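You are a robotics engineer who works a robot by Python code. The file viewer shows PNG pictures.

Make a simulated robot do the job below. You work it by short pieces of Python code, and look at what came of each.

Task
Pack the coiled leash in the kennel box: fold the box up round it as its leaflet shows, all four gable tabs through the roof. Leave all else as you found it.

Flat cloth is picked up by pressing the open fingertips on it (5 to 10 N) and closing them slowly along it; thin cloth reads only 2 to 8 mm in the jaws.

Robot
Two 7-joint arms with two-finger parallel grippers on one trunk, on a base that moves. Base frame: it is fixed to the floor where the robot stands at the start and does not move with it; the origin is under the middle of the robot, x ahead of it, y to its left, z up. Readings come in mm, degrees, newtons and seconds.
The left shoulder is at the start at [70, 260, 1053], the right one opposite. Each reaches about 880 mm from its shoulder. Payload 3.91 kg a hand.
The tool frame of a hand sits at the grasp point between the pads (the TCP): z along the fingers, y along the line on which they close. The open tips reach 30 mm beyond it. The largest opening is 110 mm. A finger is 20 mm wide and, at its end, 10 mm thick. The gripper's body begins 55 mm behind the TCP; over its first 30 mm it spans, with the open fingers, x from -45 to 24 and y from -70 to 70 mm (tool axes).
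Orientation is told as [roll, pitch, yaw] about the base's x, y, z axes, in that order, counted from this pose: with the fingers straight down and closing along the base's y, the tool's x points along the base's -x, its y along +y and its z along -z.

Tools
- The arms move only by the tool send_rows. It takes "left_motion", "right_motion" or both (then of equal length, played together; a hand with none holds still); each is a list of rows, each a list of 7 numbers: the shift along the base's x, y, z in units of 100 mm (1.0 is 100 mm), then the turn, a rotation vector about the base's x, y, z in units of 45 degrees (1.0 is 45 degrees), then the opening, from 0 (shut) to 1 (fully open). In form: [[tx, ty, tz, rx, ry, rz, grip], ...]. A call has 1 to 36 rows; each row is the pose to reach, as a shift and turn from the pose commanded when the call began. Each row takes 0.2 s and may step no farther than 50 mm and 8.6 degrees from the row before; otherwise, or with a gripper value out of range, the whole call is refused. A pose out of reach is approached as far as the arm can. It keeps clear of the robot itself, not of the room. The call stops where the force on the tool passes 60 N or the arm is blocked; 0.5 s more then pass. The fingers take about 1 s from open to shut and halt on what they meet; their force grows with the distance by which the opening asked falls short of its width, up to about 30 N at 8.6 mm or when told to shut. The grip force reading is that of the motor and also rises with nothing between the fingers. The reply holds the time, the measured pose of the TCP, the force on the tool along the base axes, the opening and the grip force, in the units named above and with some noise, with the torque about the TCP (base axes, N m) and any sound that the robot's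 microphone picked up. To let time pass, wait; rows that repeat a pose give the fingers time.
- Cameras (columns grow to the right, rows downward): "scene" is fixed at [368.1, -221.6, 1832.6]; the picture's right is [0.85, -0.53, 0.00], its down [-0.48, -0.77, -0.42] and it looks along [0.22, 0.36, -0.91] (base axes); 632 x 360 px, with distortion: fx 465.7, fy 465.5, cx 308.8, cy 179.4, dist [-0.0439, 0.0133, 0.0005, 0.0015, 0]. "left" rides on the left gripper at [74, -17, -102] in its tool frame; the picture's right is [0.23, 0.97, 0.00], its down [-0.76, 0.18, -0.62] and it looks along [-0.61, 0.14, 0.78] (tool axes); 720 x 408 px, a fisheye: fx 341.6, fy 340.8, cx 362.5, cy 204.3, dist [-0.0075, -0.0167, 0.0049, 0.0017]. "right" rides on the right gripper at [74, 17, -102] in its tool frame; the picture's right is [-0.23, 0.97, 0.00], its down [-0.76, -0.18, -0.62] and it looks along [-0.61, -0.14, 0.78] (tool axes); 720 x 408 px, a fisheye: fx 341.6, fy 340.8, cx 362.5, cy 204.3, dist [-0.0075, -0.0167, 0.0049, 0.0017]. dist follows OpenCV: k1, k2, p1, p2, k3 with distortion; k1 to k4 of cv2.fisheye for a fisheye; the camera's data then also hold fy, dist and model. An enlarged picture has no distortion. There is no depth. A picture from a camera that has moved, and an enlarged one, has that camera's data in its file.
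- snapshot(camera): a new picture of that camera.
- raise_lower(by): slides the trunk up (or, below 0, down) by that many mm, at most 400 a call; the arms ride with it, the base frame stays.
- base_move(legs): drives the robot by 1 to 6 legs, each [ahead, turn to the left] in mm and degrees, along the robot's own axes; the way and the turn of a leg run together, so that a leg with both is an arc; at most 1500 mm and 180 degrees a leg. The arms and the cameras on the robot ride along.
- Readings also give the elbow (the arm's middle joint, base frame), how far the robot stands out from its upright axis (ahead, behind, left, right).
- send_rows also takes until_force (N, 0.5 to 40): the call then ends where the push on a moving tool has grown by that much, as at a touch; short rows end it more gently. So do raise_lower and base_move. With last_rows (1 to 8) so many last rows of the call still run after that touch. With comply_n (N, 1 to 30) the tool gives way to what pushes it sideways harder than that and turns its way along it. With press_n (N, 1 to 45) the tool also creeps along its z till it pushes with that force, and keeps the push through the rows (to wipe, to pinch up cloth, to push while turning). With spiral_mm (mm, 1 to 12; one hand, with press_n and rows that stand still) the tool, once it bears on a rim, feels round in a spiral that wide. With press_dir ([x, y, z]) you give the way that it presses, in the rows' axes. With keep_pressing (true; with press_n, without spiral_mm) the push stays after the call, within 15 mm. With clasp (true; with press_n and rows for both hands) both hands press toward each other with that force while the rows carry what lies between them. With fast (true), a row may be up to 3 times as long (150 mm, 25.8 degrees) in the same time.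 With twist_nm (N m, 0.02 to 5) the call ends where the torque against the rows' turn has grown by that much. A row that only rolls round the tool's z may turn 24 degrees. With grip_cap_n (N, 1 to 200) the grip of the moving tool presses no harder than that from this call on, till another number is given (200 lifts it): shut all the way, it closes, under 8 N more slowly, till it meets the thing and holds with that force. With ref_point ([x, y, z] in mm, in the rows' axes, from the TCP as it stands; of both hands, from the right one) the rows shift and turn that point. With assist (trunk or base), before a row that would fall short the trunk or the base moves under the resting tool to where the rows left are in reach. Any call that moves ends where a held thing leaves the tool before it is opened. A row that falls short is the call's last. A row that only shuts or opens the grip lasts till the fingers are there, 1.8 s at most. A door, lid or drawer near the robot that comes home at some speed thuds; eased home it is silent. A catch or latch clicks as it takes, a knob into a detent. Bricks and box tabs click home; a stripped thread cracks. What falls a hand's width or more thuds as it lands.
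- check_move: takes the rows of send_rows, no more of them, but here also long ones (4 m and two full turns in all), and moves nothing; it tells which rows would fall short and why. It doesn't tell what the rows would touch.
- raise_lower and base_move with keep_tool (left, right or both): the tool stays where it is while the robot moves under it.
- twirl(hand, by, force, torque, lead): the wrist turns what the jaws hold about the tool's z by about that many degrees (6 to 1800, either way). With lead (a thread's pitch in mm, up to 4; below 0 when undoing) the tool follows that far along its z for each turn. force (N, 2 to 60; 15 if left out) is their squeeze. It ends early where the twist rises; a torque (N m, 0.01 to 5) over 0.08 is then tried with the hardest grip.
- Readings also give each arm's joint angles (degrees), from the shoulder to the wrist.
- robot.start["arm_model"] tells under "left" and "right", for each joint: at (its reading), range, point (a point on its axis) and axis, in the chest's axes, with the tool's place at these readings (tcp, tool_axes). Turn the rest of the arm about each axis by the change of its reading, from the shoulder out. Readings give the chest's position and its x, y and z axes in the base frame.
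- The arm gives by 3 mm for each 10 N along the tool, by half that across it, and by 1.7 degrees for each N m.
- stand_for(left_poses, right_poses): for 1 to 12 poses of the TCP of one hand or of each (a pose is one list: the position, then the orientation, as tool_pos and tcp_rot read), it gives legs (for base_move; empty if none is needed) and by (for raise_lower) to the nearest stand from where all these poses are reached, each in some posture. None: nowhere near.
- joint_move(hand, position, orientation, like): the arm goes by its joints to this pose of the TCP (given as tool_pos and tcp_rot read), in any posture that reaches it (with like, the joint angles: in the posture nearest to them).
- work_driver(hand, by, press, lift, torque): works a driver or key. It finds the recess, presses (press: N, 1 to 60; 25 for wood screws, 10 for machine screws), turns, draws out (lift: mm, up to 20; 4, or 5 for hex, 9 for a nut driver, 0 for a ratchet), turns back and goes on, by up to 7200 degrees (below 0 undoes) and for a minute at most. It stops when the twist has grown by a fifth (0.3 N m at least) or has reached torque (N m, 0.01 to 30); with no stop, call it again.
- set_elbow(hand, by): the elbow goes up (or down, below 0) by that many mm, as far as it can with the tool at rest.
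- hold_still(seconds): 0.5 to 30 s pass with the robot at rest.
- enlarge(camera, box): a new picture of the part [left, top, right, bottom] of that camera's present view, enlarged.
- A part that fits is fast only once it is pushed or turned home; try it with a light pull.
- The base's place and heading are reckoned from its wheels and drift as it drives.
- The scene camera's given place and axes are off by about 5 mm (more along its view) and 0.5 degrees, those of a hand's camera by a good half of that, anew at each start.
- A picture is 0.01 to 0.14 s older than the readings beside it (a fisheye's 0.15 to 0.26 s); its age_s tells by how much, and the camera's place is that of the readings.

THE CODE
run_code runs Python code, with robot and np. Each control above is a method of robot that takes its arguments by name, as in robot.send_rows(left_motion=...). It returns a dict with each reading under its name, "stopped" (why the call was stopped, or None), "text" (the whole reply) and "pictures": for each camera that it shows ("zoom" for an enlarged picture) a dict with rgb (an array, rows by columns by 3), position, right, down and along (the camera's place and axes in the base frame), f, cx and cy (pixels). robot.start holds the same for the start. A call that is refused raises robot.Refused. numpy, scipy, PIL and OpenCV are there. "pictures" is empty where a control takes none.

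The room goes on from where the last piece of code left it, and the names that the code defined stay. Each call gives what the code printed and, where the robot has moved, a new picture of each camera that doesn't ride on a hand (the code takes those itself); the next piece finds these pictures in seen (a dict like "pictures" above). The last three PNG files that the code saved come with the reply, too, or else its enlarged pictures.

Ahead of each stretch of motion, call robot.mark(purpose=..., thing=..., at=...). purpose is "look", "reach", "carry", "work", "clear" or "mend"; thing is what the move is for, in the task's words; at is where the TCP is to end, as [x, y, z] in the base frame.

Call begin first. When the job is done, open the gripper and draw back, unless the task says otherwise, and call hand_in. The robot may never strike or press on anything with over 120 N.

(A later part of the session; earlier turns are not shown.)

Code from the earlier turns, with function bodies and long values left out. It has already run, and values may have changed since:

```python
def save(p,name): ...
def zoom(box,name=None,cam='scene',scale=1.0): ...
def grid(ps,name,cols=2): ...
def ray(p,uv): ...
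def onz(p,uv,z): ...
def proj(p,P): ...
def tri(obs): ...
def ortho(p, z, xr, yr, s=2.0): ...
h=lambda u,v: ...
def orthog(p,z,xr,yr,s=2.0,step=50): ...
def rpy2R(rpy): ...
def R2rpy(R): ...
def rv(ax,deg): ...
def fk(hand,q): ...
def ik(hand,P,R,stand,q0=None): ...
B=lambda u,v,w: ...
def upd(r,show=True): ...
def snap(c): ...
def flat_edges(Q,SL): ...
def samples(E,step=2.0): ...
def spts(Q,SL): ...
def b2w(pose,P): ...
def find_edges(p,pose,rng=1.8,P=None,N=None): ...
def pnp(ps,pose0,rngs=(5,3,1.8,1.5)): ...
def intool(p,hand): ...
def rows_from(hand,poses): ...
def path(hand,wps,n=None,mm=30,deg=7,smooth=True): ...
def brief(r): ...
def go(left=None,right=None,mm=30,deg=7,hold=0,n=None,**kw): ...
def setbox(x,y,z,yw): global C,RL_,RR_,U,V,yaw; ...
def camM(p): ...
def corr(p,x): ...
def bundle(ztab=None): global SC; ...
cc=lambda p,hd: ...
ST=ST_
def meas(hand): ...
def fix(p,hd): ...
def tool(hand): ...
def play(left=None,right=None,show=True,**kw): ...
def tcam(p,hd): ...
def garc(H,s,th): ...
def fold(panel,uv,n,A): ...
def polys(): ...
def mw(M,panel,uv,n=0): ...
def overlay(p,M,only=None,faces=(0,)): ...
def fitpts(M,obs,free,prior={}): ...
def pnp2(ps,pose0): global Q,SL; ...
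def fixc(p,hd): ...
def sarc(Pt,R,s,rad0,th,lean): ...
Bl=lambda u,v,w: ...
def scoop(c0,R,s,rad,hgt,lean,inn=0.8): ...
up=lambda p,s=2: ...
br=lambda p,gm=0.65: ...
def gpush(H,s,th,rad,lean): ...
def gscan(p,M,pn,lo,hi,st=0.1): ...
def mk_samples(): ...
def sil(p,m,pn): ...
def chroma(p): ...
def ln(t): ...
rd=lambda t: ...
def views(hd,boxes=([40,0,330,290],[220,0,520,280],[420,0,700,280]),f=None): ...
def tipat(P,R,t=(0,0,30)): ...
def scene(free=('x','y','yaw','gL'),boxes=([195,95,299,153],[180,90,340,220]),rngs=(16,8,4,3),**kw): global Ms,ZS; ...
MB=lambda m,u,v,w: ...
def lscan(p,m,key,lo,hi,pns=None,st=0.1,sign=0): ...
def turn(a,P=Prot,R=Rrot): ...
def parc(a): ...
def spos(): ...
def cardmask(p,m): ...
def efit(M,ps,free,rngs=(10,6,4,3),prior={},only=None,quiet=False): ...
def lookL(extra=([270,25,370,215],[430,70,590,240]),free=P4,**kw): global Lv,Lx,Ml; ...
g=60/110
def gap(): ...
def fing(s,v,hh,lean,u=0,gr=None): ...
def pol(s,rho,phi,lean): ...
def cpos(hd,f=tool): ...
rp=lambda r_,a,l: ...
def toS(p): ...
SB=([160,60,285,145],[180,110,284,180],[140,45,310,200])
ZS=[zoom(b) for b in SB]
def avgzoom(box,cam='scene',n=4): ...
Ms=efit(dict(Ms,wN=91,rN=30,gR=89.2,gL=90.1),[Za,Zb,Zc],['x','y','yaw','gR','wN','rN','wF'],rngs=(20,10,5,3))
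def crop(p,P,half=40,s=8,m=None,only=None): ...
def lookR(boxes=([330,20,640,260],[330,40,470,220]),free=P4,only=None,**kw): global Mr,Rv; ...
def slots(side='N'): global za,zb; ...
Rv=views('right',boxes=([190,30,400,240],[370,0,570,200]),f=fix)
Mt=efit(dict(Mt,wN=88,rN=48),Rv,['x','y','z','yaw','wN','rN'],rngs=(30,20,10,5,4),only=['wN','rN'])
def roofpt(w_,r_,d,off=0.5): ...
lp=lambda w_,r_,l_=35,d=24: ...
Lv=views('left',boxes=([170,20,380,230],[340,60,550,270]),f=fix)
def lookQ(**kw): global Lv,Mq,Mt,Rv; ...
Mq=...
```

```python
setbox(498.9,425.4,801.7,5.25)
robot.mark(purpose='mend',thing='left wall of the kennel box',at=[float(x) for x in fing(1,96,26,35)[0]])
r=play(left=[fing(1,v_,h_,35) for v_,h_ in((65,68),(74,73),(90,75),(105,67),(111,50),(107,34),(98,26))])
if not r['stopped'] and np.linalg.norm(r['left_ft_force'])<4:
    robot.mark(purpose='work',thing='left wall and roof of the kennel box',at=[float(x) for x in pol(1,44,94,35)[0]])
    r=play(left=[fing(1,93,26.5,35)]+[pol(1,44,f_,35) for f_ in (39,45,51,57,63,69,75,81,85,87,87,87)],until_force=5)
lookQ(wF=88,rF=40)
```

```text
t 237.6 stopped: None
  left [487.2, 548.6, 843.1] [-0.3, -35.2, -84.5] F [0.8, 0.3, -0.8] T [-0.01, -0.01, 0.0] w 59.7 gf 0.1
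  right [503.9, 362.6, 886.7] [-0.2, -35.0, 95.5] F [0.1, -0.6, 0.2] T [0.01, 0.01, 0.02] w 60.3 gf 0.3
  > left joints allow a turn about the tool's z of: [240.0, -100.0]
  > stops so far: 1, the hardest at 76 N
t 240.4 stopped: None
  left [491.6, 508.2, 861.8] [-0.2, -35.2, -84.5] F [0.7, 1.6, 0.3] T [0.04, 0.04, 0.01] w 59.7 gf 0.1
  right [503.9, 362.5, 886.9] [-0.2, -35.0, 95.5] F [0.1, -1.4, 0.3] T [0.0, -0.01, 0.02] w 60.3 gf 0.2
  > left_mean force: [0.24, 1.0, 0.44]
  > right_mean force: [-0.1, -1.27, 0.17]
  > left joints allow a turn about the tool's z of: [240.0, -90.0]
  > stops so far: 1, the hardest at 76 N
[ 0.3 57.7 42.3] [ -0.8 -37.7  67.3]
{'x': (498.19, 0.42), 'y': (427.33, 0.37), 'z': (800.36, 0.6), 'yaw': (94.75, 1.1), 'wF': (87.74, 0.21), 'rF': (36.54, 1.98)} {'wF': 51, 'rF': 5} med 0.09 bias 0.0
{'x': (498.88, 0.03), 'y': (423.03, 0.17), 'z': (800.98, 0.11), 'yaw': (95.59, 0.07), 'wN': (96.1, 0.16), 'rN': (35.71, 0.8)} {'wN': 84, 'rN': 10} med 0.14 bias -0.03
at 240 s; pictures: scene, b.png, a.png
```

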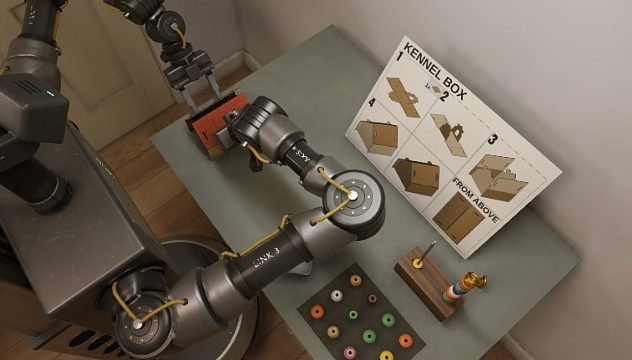

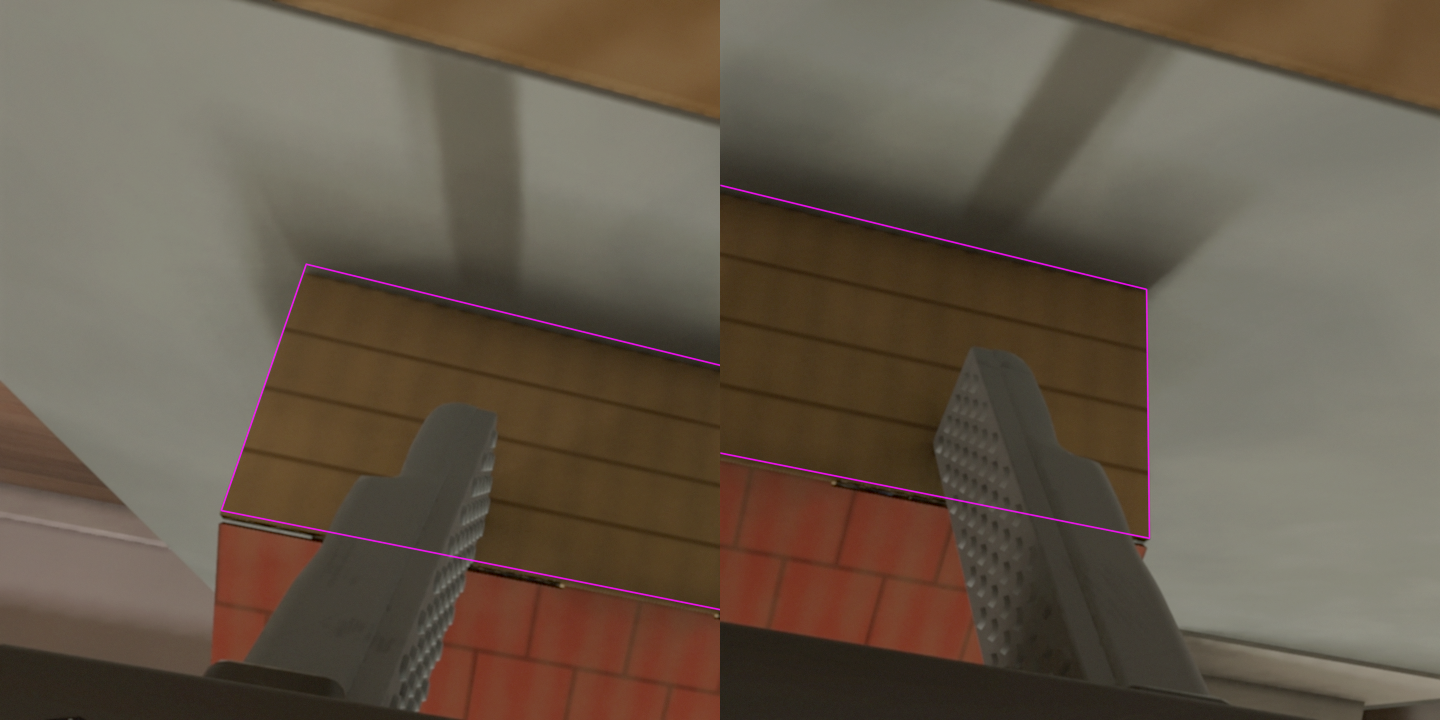

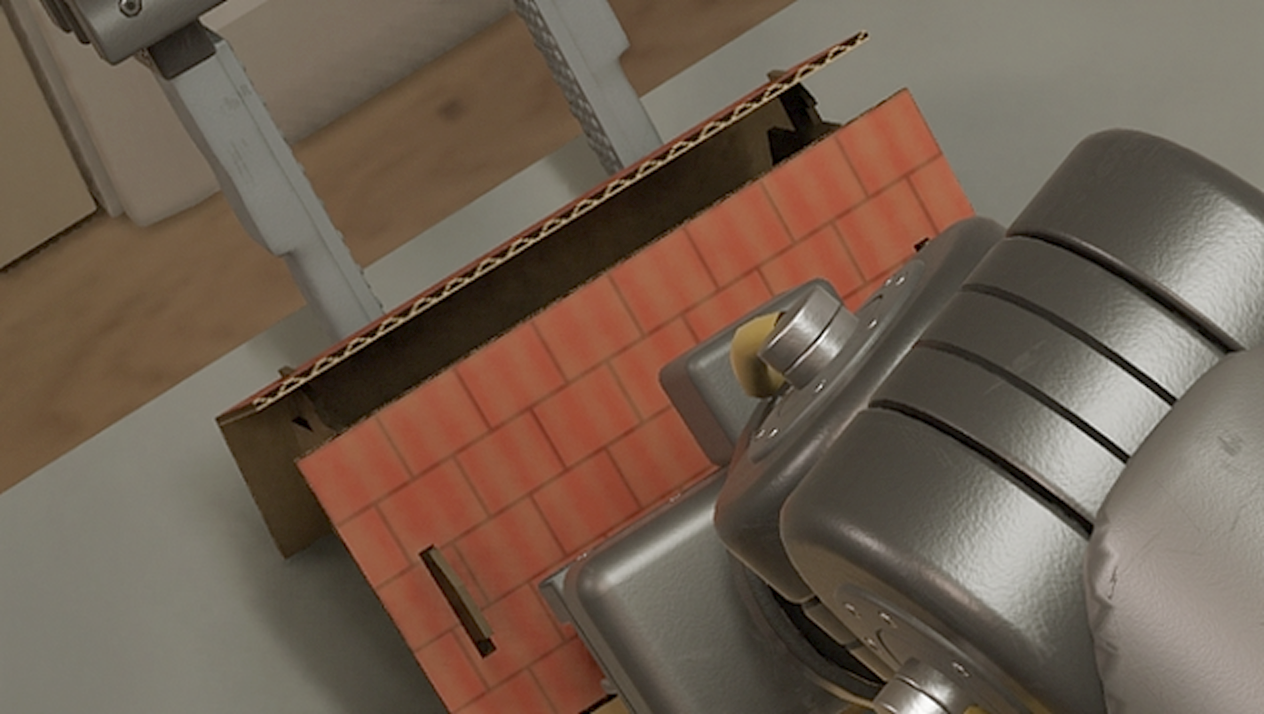

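```python
r=play(left=[pol(1,44,f_,35) for f_ in (89,91,92.5,94,95,96,97,98,99,99,99)],until_force=3.5)
lookQ(wF=96,rF=31)
```

```text
t 242.8 stopped: stopped in row 9 (left hand): the force on the tool changed by as much as was asked; the commanded pose now lies on the row's line, as far along as the tool got
  left [492.0, 501.0, 862.0] [-0.2, -35.2, -84.5] F [-0.9, 0.9, -0.8] T [0.02, -0.03, 0.02] w 59.7 gf 0.0
  right [503.7, 363.3, 888.3] [-0.2, -35.0, 95.5] F [0.4, -1.4, 0.4] T [0.02, 0.0, 0.01] w 60.3 gf 0.1
  > left joints allow a turn about the tool's z of: [250.0, -90.0]
  > heard: click, click
  > stops so far: 1, the hardest at 76 N
  > stopped in row 9 (left hand): the force on the tool changed by as much as was asked; the commanded pose now lies on the row's line, as far along as the tool got
[ 0.1 50.4 42.5] [ -0.9 -36.9  68.7]
{'x': (498.21, 0.06), 'y': (426.82, 0.22), 'z': (801.48, 0.11), 'yaw': (95.41, 0.12), 'wF': (96.97, 0.23), 'rF': (28.35, 2.26)} {'wF': 84, 'rF': 3} med 0.21 bias 0.01
{'x': (498.63, 0.03), 'y': (423.6, 0.17), 'z': (802.16, 0.11), 'yaw': (95.55, 0.07), 'wN': (96.09, 0.16), 'rN': (35.89, 0.8)} {'wN': 84, 'rN': 10} med 0.16 bias -0.05
at 243 s; pictures: scene, b.png, a.png
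```

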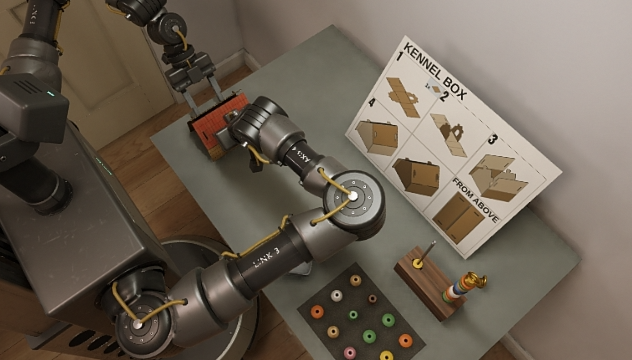

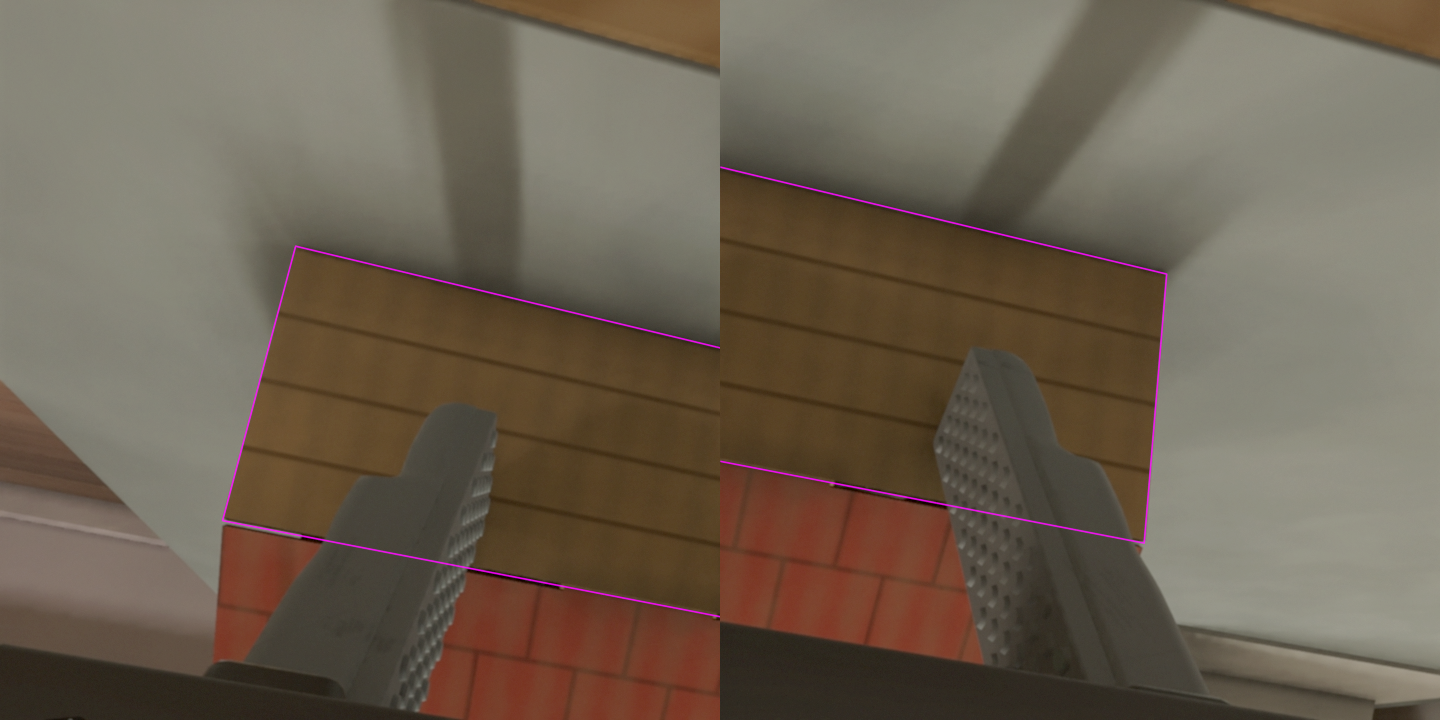

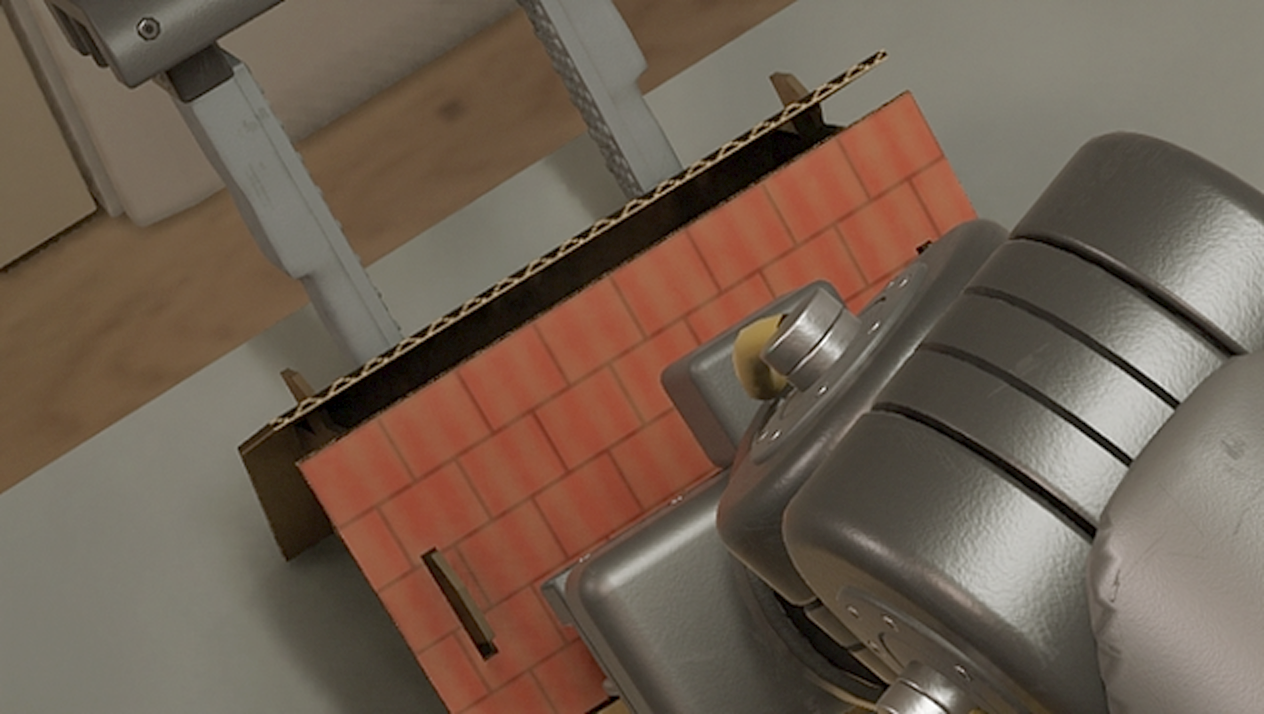

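```python
robot.mark(purpose='work',thing='left roof of the kennel box',at=[float(x) for x in fing(1,27,77,35)[0]])
r=play(left=[fing(1,v_,h_,35) for v_,h_ in((51.5,45.5),(52,50),(51.5,54),(49,58),(45.5,62.5),(42,67),(38.5,72),(35.3,76.6),(33.3,79.3))]
       +[fing(1,33.3-0.9*t_,79.3-0.45*t_,35) for t_ in(1,2,3,4,5,6,7,8,9,9,9)],until_force=5.5)
lookQ(wF=96,rF=35)
```

```text
t 246.7 stopped: stopped in row 16 (left hand): the force on the tool changed by as much as was asked; the commanded pose now lies on the row's line, as far along as the tool got
  left [495.0, 480.6, 895.7] [-0.1, -34.9, -84.7] F [0.3, 0.5, 0.1] T [0.0, -0.02, -0.02] w 59.7 gf 0.1
  right [503.4, 362.4, 888.0] [-0.1, -34.6, 95.4] F [0.8, -1.0, 0.9] T [0.02, 0.0, 0.0] w 60.2 gf 0.1
  > left joints allow a turn about the tool's z of: [250.0, -80.0]
  > stops so far: 1, the hardest at 76 N
  > stopped in row 16 (left hand): the force on the tool changed by as much as was asked; the commanded pose now lies on the row's line, as far along as the tool got
[ 1.1 30.  76.1] [ -1.3 -37.9  68.2]
{'x': (500.27, 0.04), 'y': (427.2, 0.2), 'z': (801.58, 0.17), 'yaw': (95.31, 0.1), 'wF': (96.71, 0.21), 'rF': (34.21, 0.37)} {'wF': 56, 'rF': 22} med 0.18 bias -0.09
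{'x': (498.66, 0.03), 'y': (422.43, 0.17), 'z': (801.72, 0.12), 'yaw': (95.26, 0.07), 'wN': (96.28, 0.18), 'rN': (36.05, 0.94)} {'wN': 85, 'rN': 10} med 0.23 bias -0.02
at 247 s; pictures: scene, b.png, a.png
```

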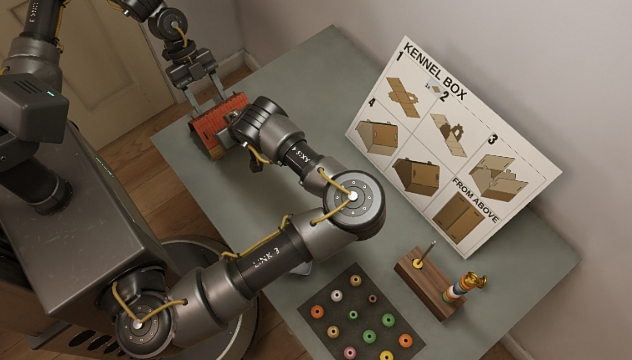

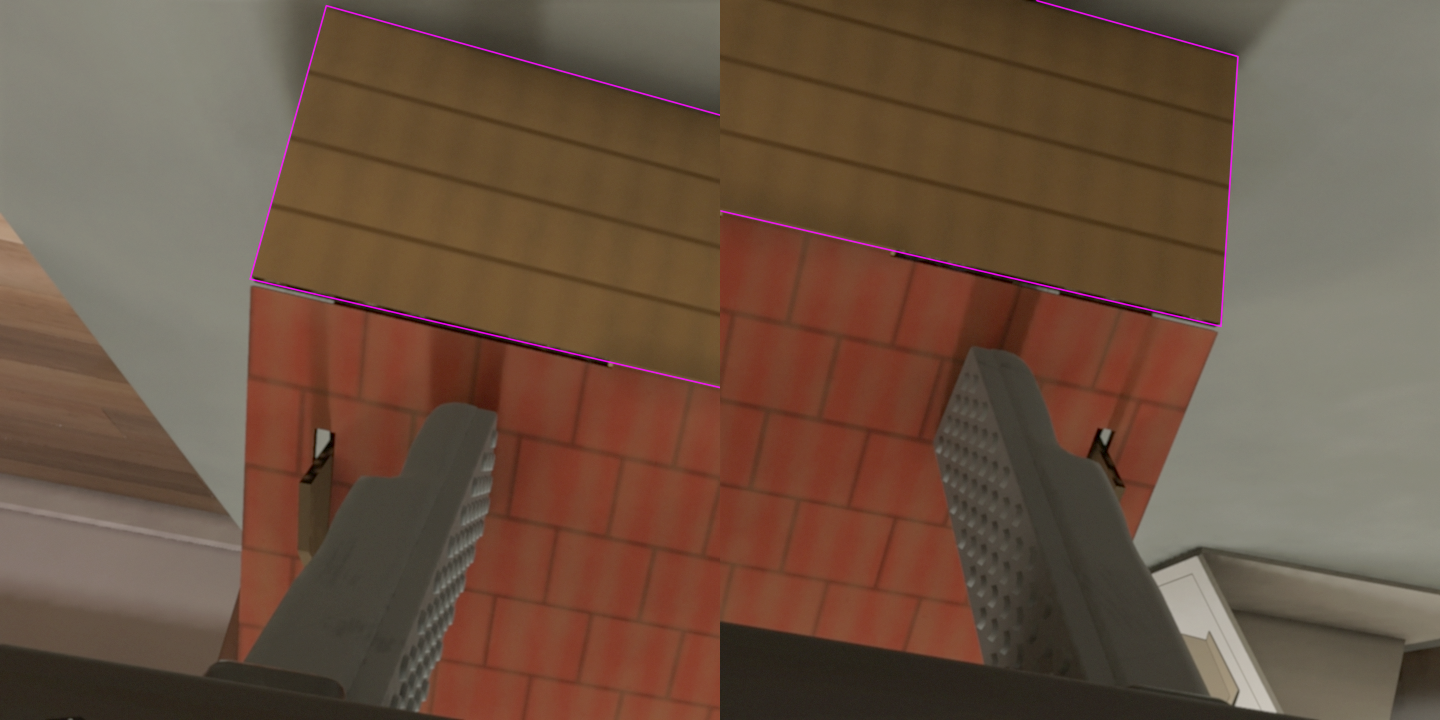

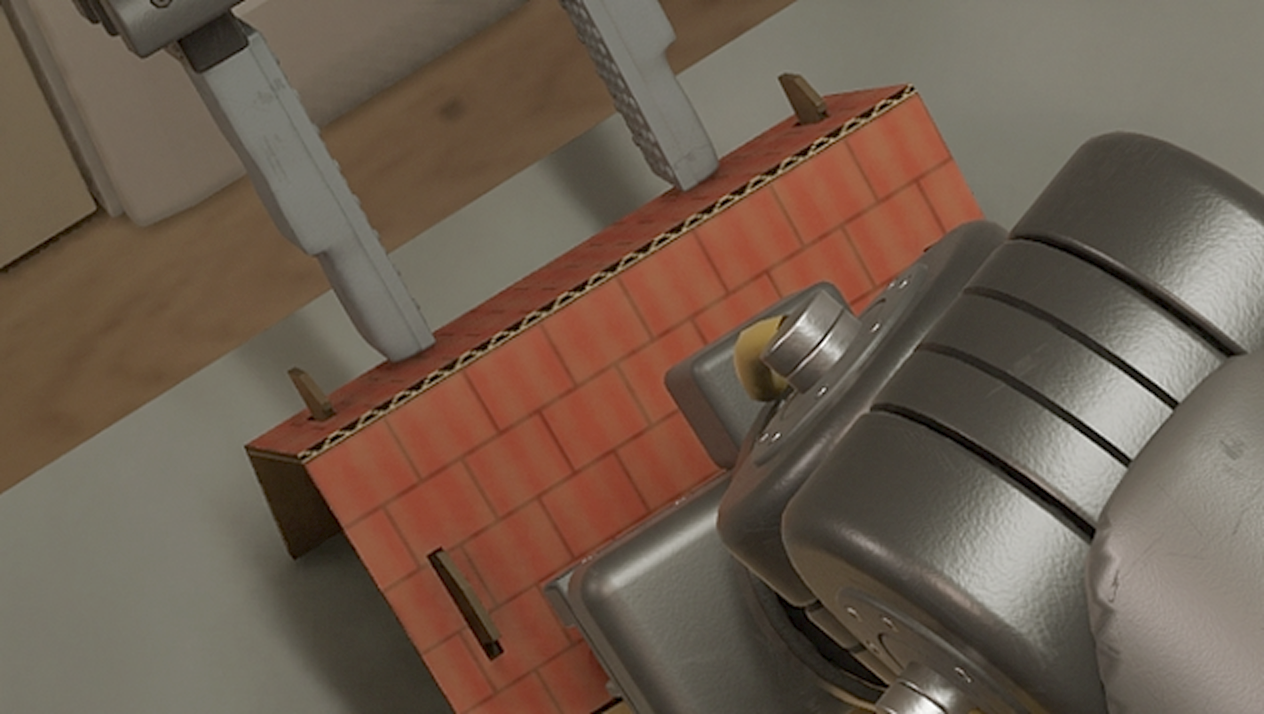

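```python
print(ST['right_elbow'],ST['left_elbow'])
Lp=[(32,76,g),(35,76.3,g),(40,78,g),(50,85,g),(64,98,g),(80,114,.7),(96,130,.85),(108,142,1),(113,147,1)]
Rp=[(39.5,68.5,g),(42,69.5,g),(47,72,g),(58,80,g),(78,94,g),(102,110,.7),(126,126,.85),(146,140,1),(155,146,1)]
L=[fing(1,v_,h_,35,u=1,gr=g_) for v_,h_,g_ in Lp]; R_=[fing(-1,v_,h_,35,u=-1,gr=g_) for v_,h_,g_ in Rp]
robot.mark(purpose='clear',thing='kennel box',at=[float(x) for x in R_[-1][0]])
r=play(left=L,right=R_)
r=upd(robot.hold_still(seconds=3),False); brief(r)
print(ST['right_elbow'],ST['left_elbow'])
z1=zoom([160,80,290,170])
grid([br(up(z1,2))],'a.png',1)
grid([br(snap('left')),br(snap('right'))],'b.png',2)
```

```text
[570.3, -16.7, 1121.9] [348.0, 830.9, 1138.9]
t 248.8 stopped: None
  left [485.3, 564.0, 965.8] [-0.1, -35.1, -84.7] F [-0.5, -0.2, -0.3] T [-0.01, 0.0, -0.01] w 109.6 gf 0.1
  right [515.8, 242.8, 967.2] [-0.1, -34.7, 95.2] F [0.2, -0.2, 0.7] T [0.01, -0.03, 0.02] w 110.0 gf 0.1
  > left joints allow a turn about the tool's z of: [240.0, -90.0]
  > right joints allow a turn about the tool's z of: [60.0, -280.0]
  > stops so far: 1, the hardest at 76 N
t 251.8 stopped: None
  left [485.4, 563.8, 965.6] [-0.1, -35.1, -84.7] F [0.3, 0.2, 0.5] T [-0.01, 0.0, -0.02] w 109.6 gf 0.0
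  right [515.9, 243.1, 966.8] [-0.1, -34.7, 95.2] F [0.2, -0.5, 0.5] T [0.0, 0.03, 0.0] w 110.0 gf 0.1
  > left_mean force: [-0.02, -0.05, 0.02]
  > right_mean force: [-0.05, 0.08, -0.04]
  > stops so far: 1, the hardest at 76 N
[529.3, -148.8, 1168.3] [273.9, 864.4, 1150.8]
at 252 s; pictures: scene, a.png, b.png
```

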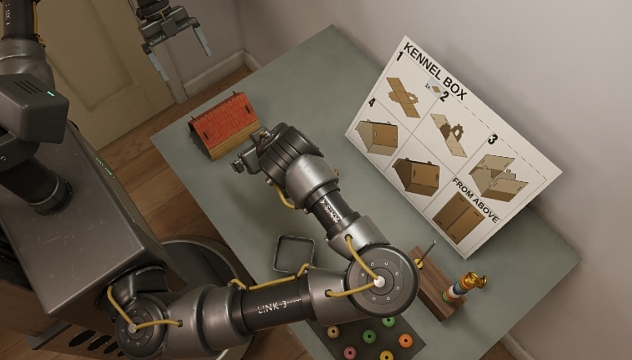

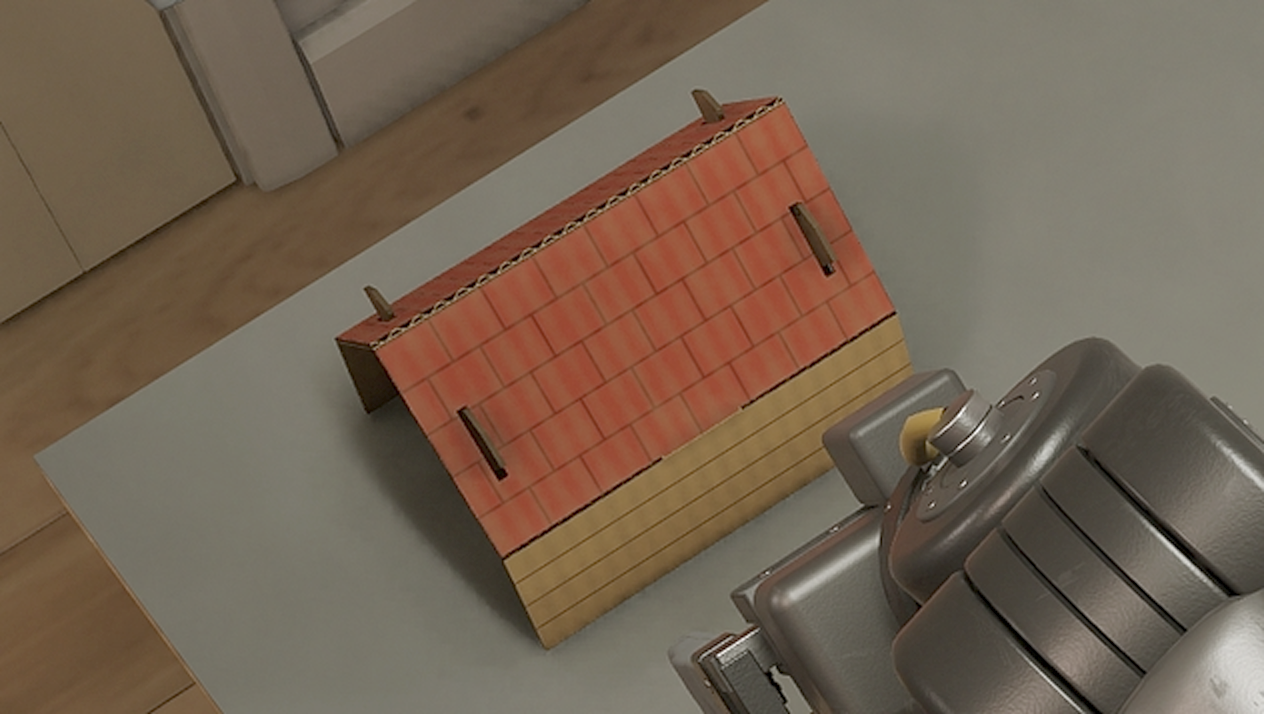

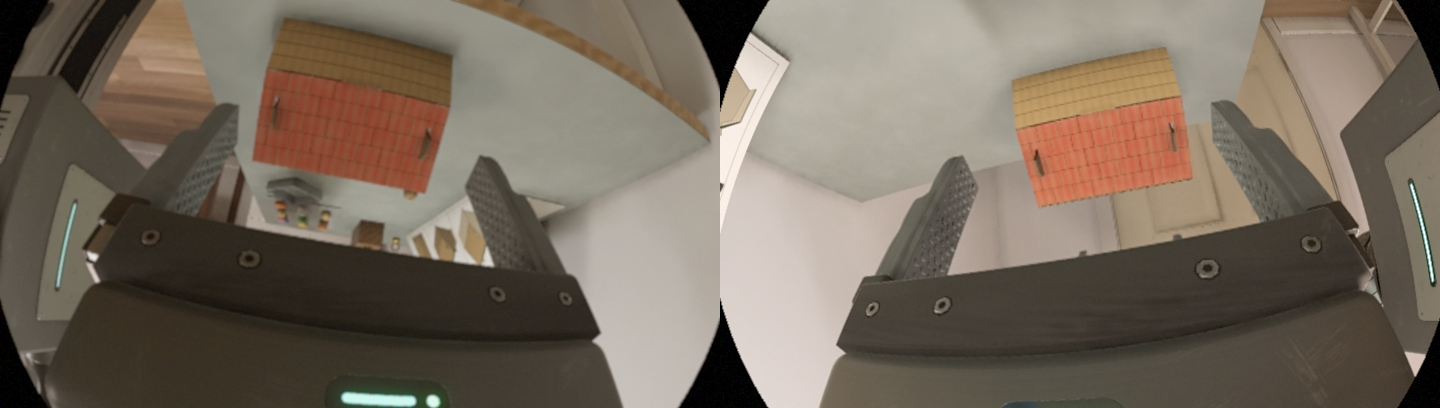

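```python
l=fix(zoom([240,0,460,210],cam='left'),'left'); rr=fix(zoom([280,30,480,220],cam='right'),'right')
Mq=efit(Mq,[l],['x','y','z','yaw','wF','rF'],rngs=(30,20,10,5,4),only=['wF','rF'])
Mt=efit(Mt,[rr],['x','y','z','yaw','wN','rN'],rngs=(30,20,10,5,4),only=['wN','rN'])
grid([br(l),br(rr)],'a.png',2)
grid([robot.start['pictures']['scene'],snap('scene')],'b.png',2)
zoom([330,25,580,265],'c.png',scale=1.6);
```

```text
{'x': (499.53, 0.08), 'y': (428.02, 0.47), 'z': (800.23, 0.33), 'yaw': (95.35, 0.09), 'wF': (96.24, 0.23), 'rF': (34.36, 0.3)} {'wF': 70, 'rF': 69} med 0.2 bias -0.1
{'x': (498.97, 0.07), 'y': (420.81, 0.51), 'z': (802.35, 0.3), 'yaw': (95.21, 0.09), 'wN': (96.56, 0.36), 'rN': (33.98, 0.35)} {'wN': 88, 'rN': 30} med 0.17 bias -0.02
at 252 s; pictures: a.png, b.png, c.png
```

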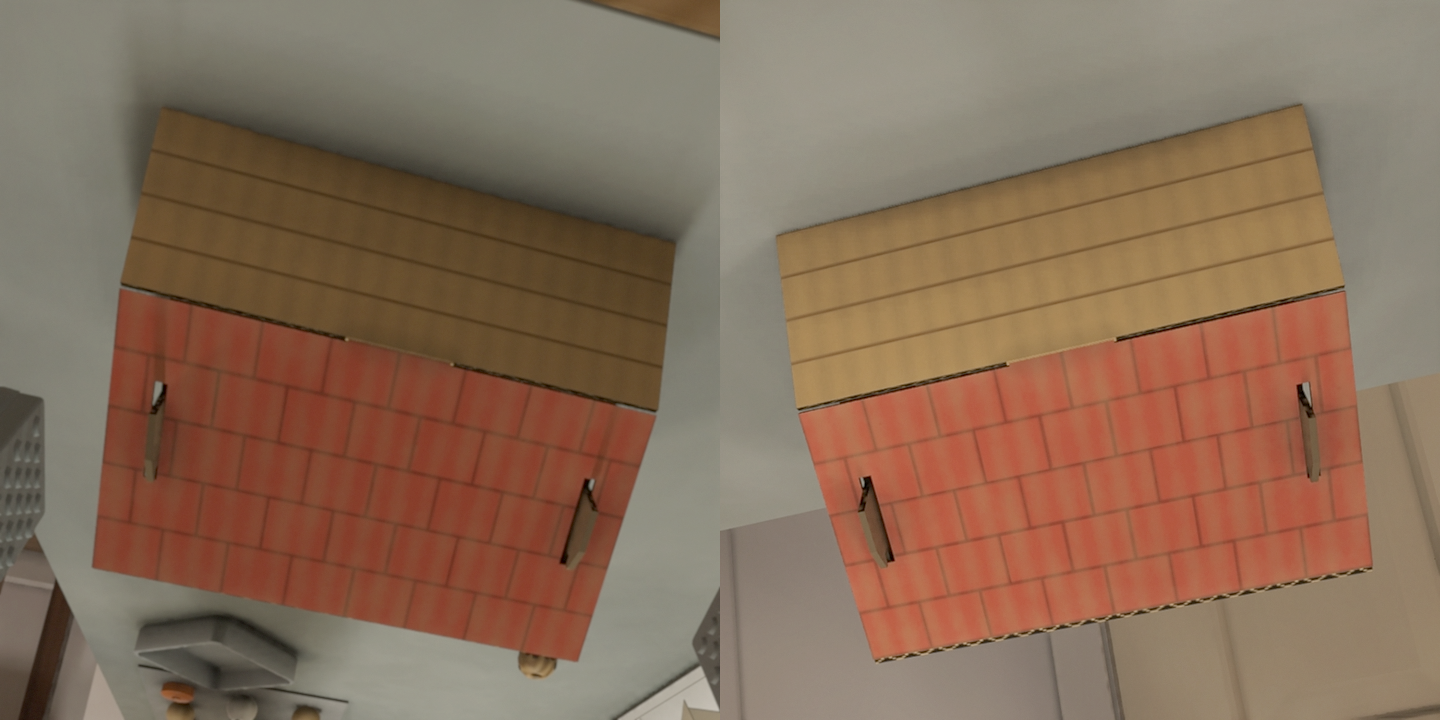

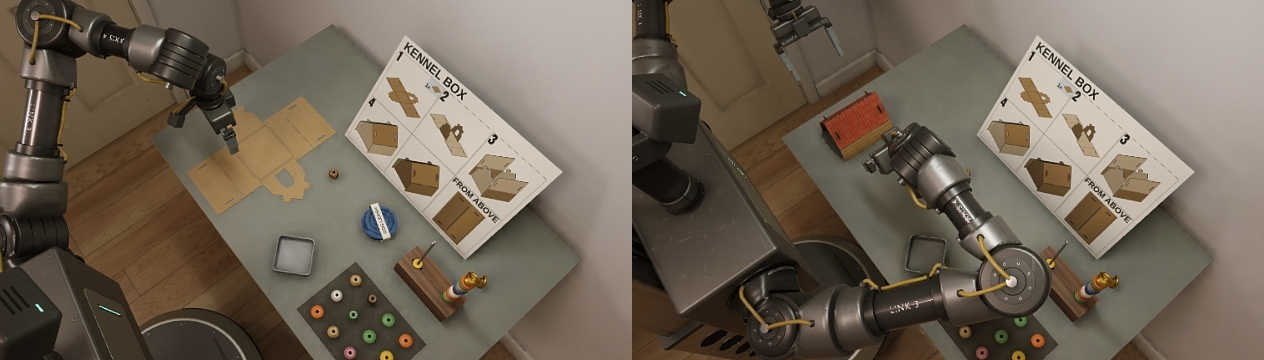

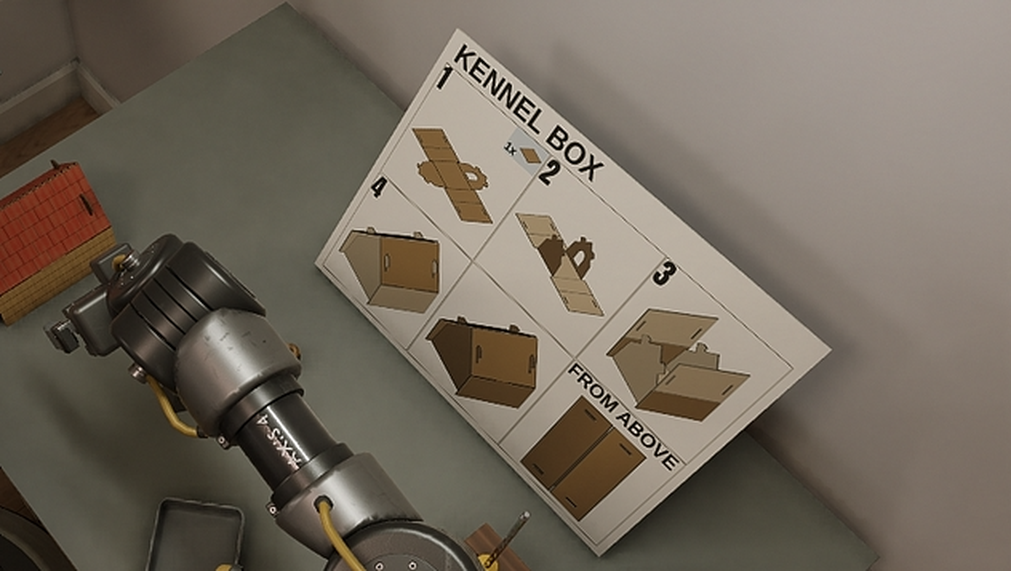

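Request:
hand_in()

```text
Handed in.
```

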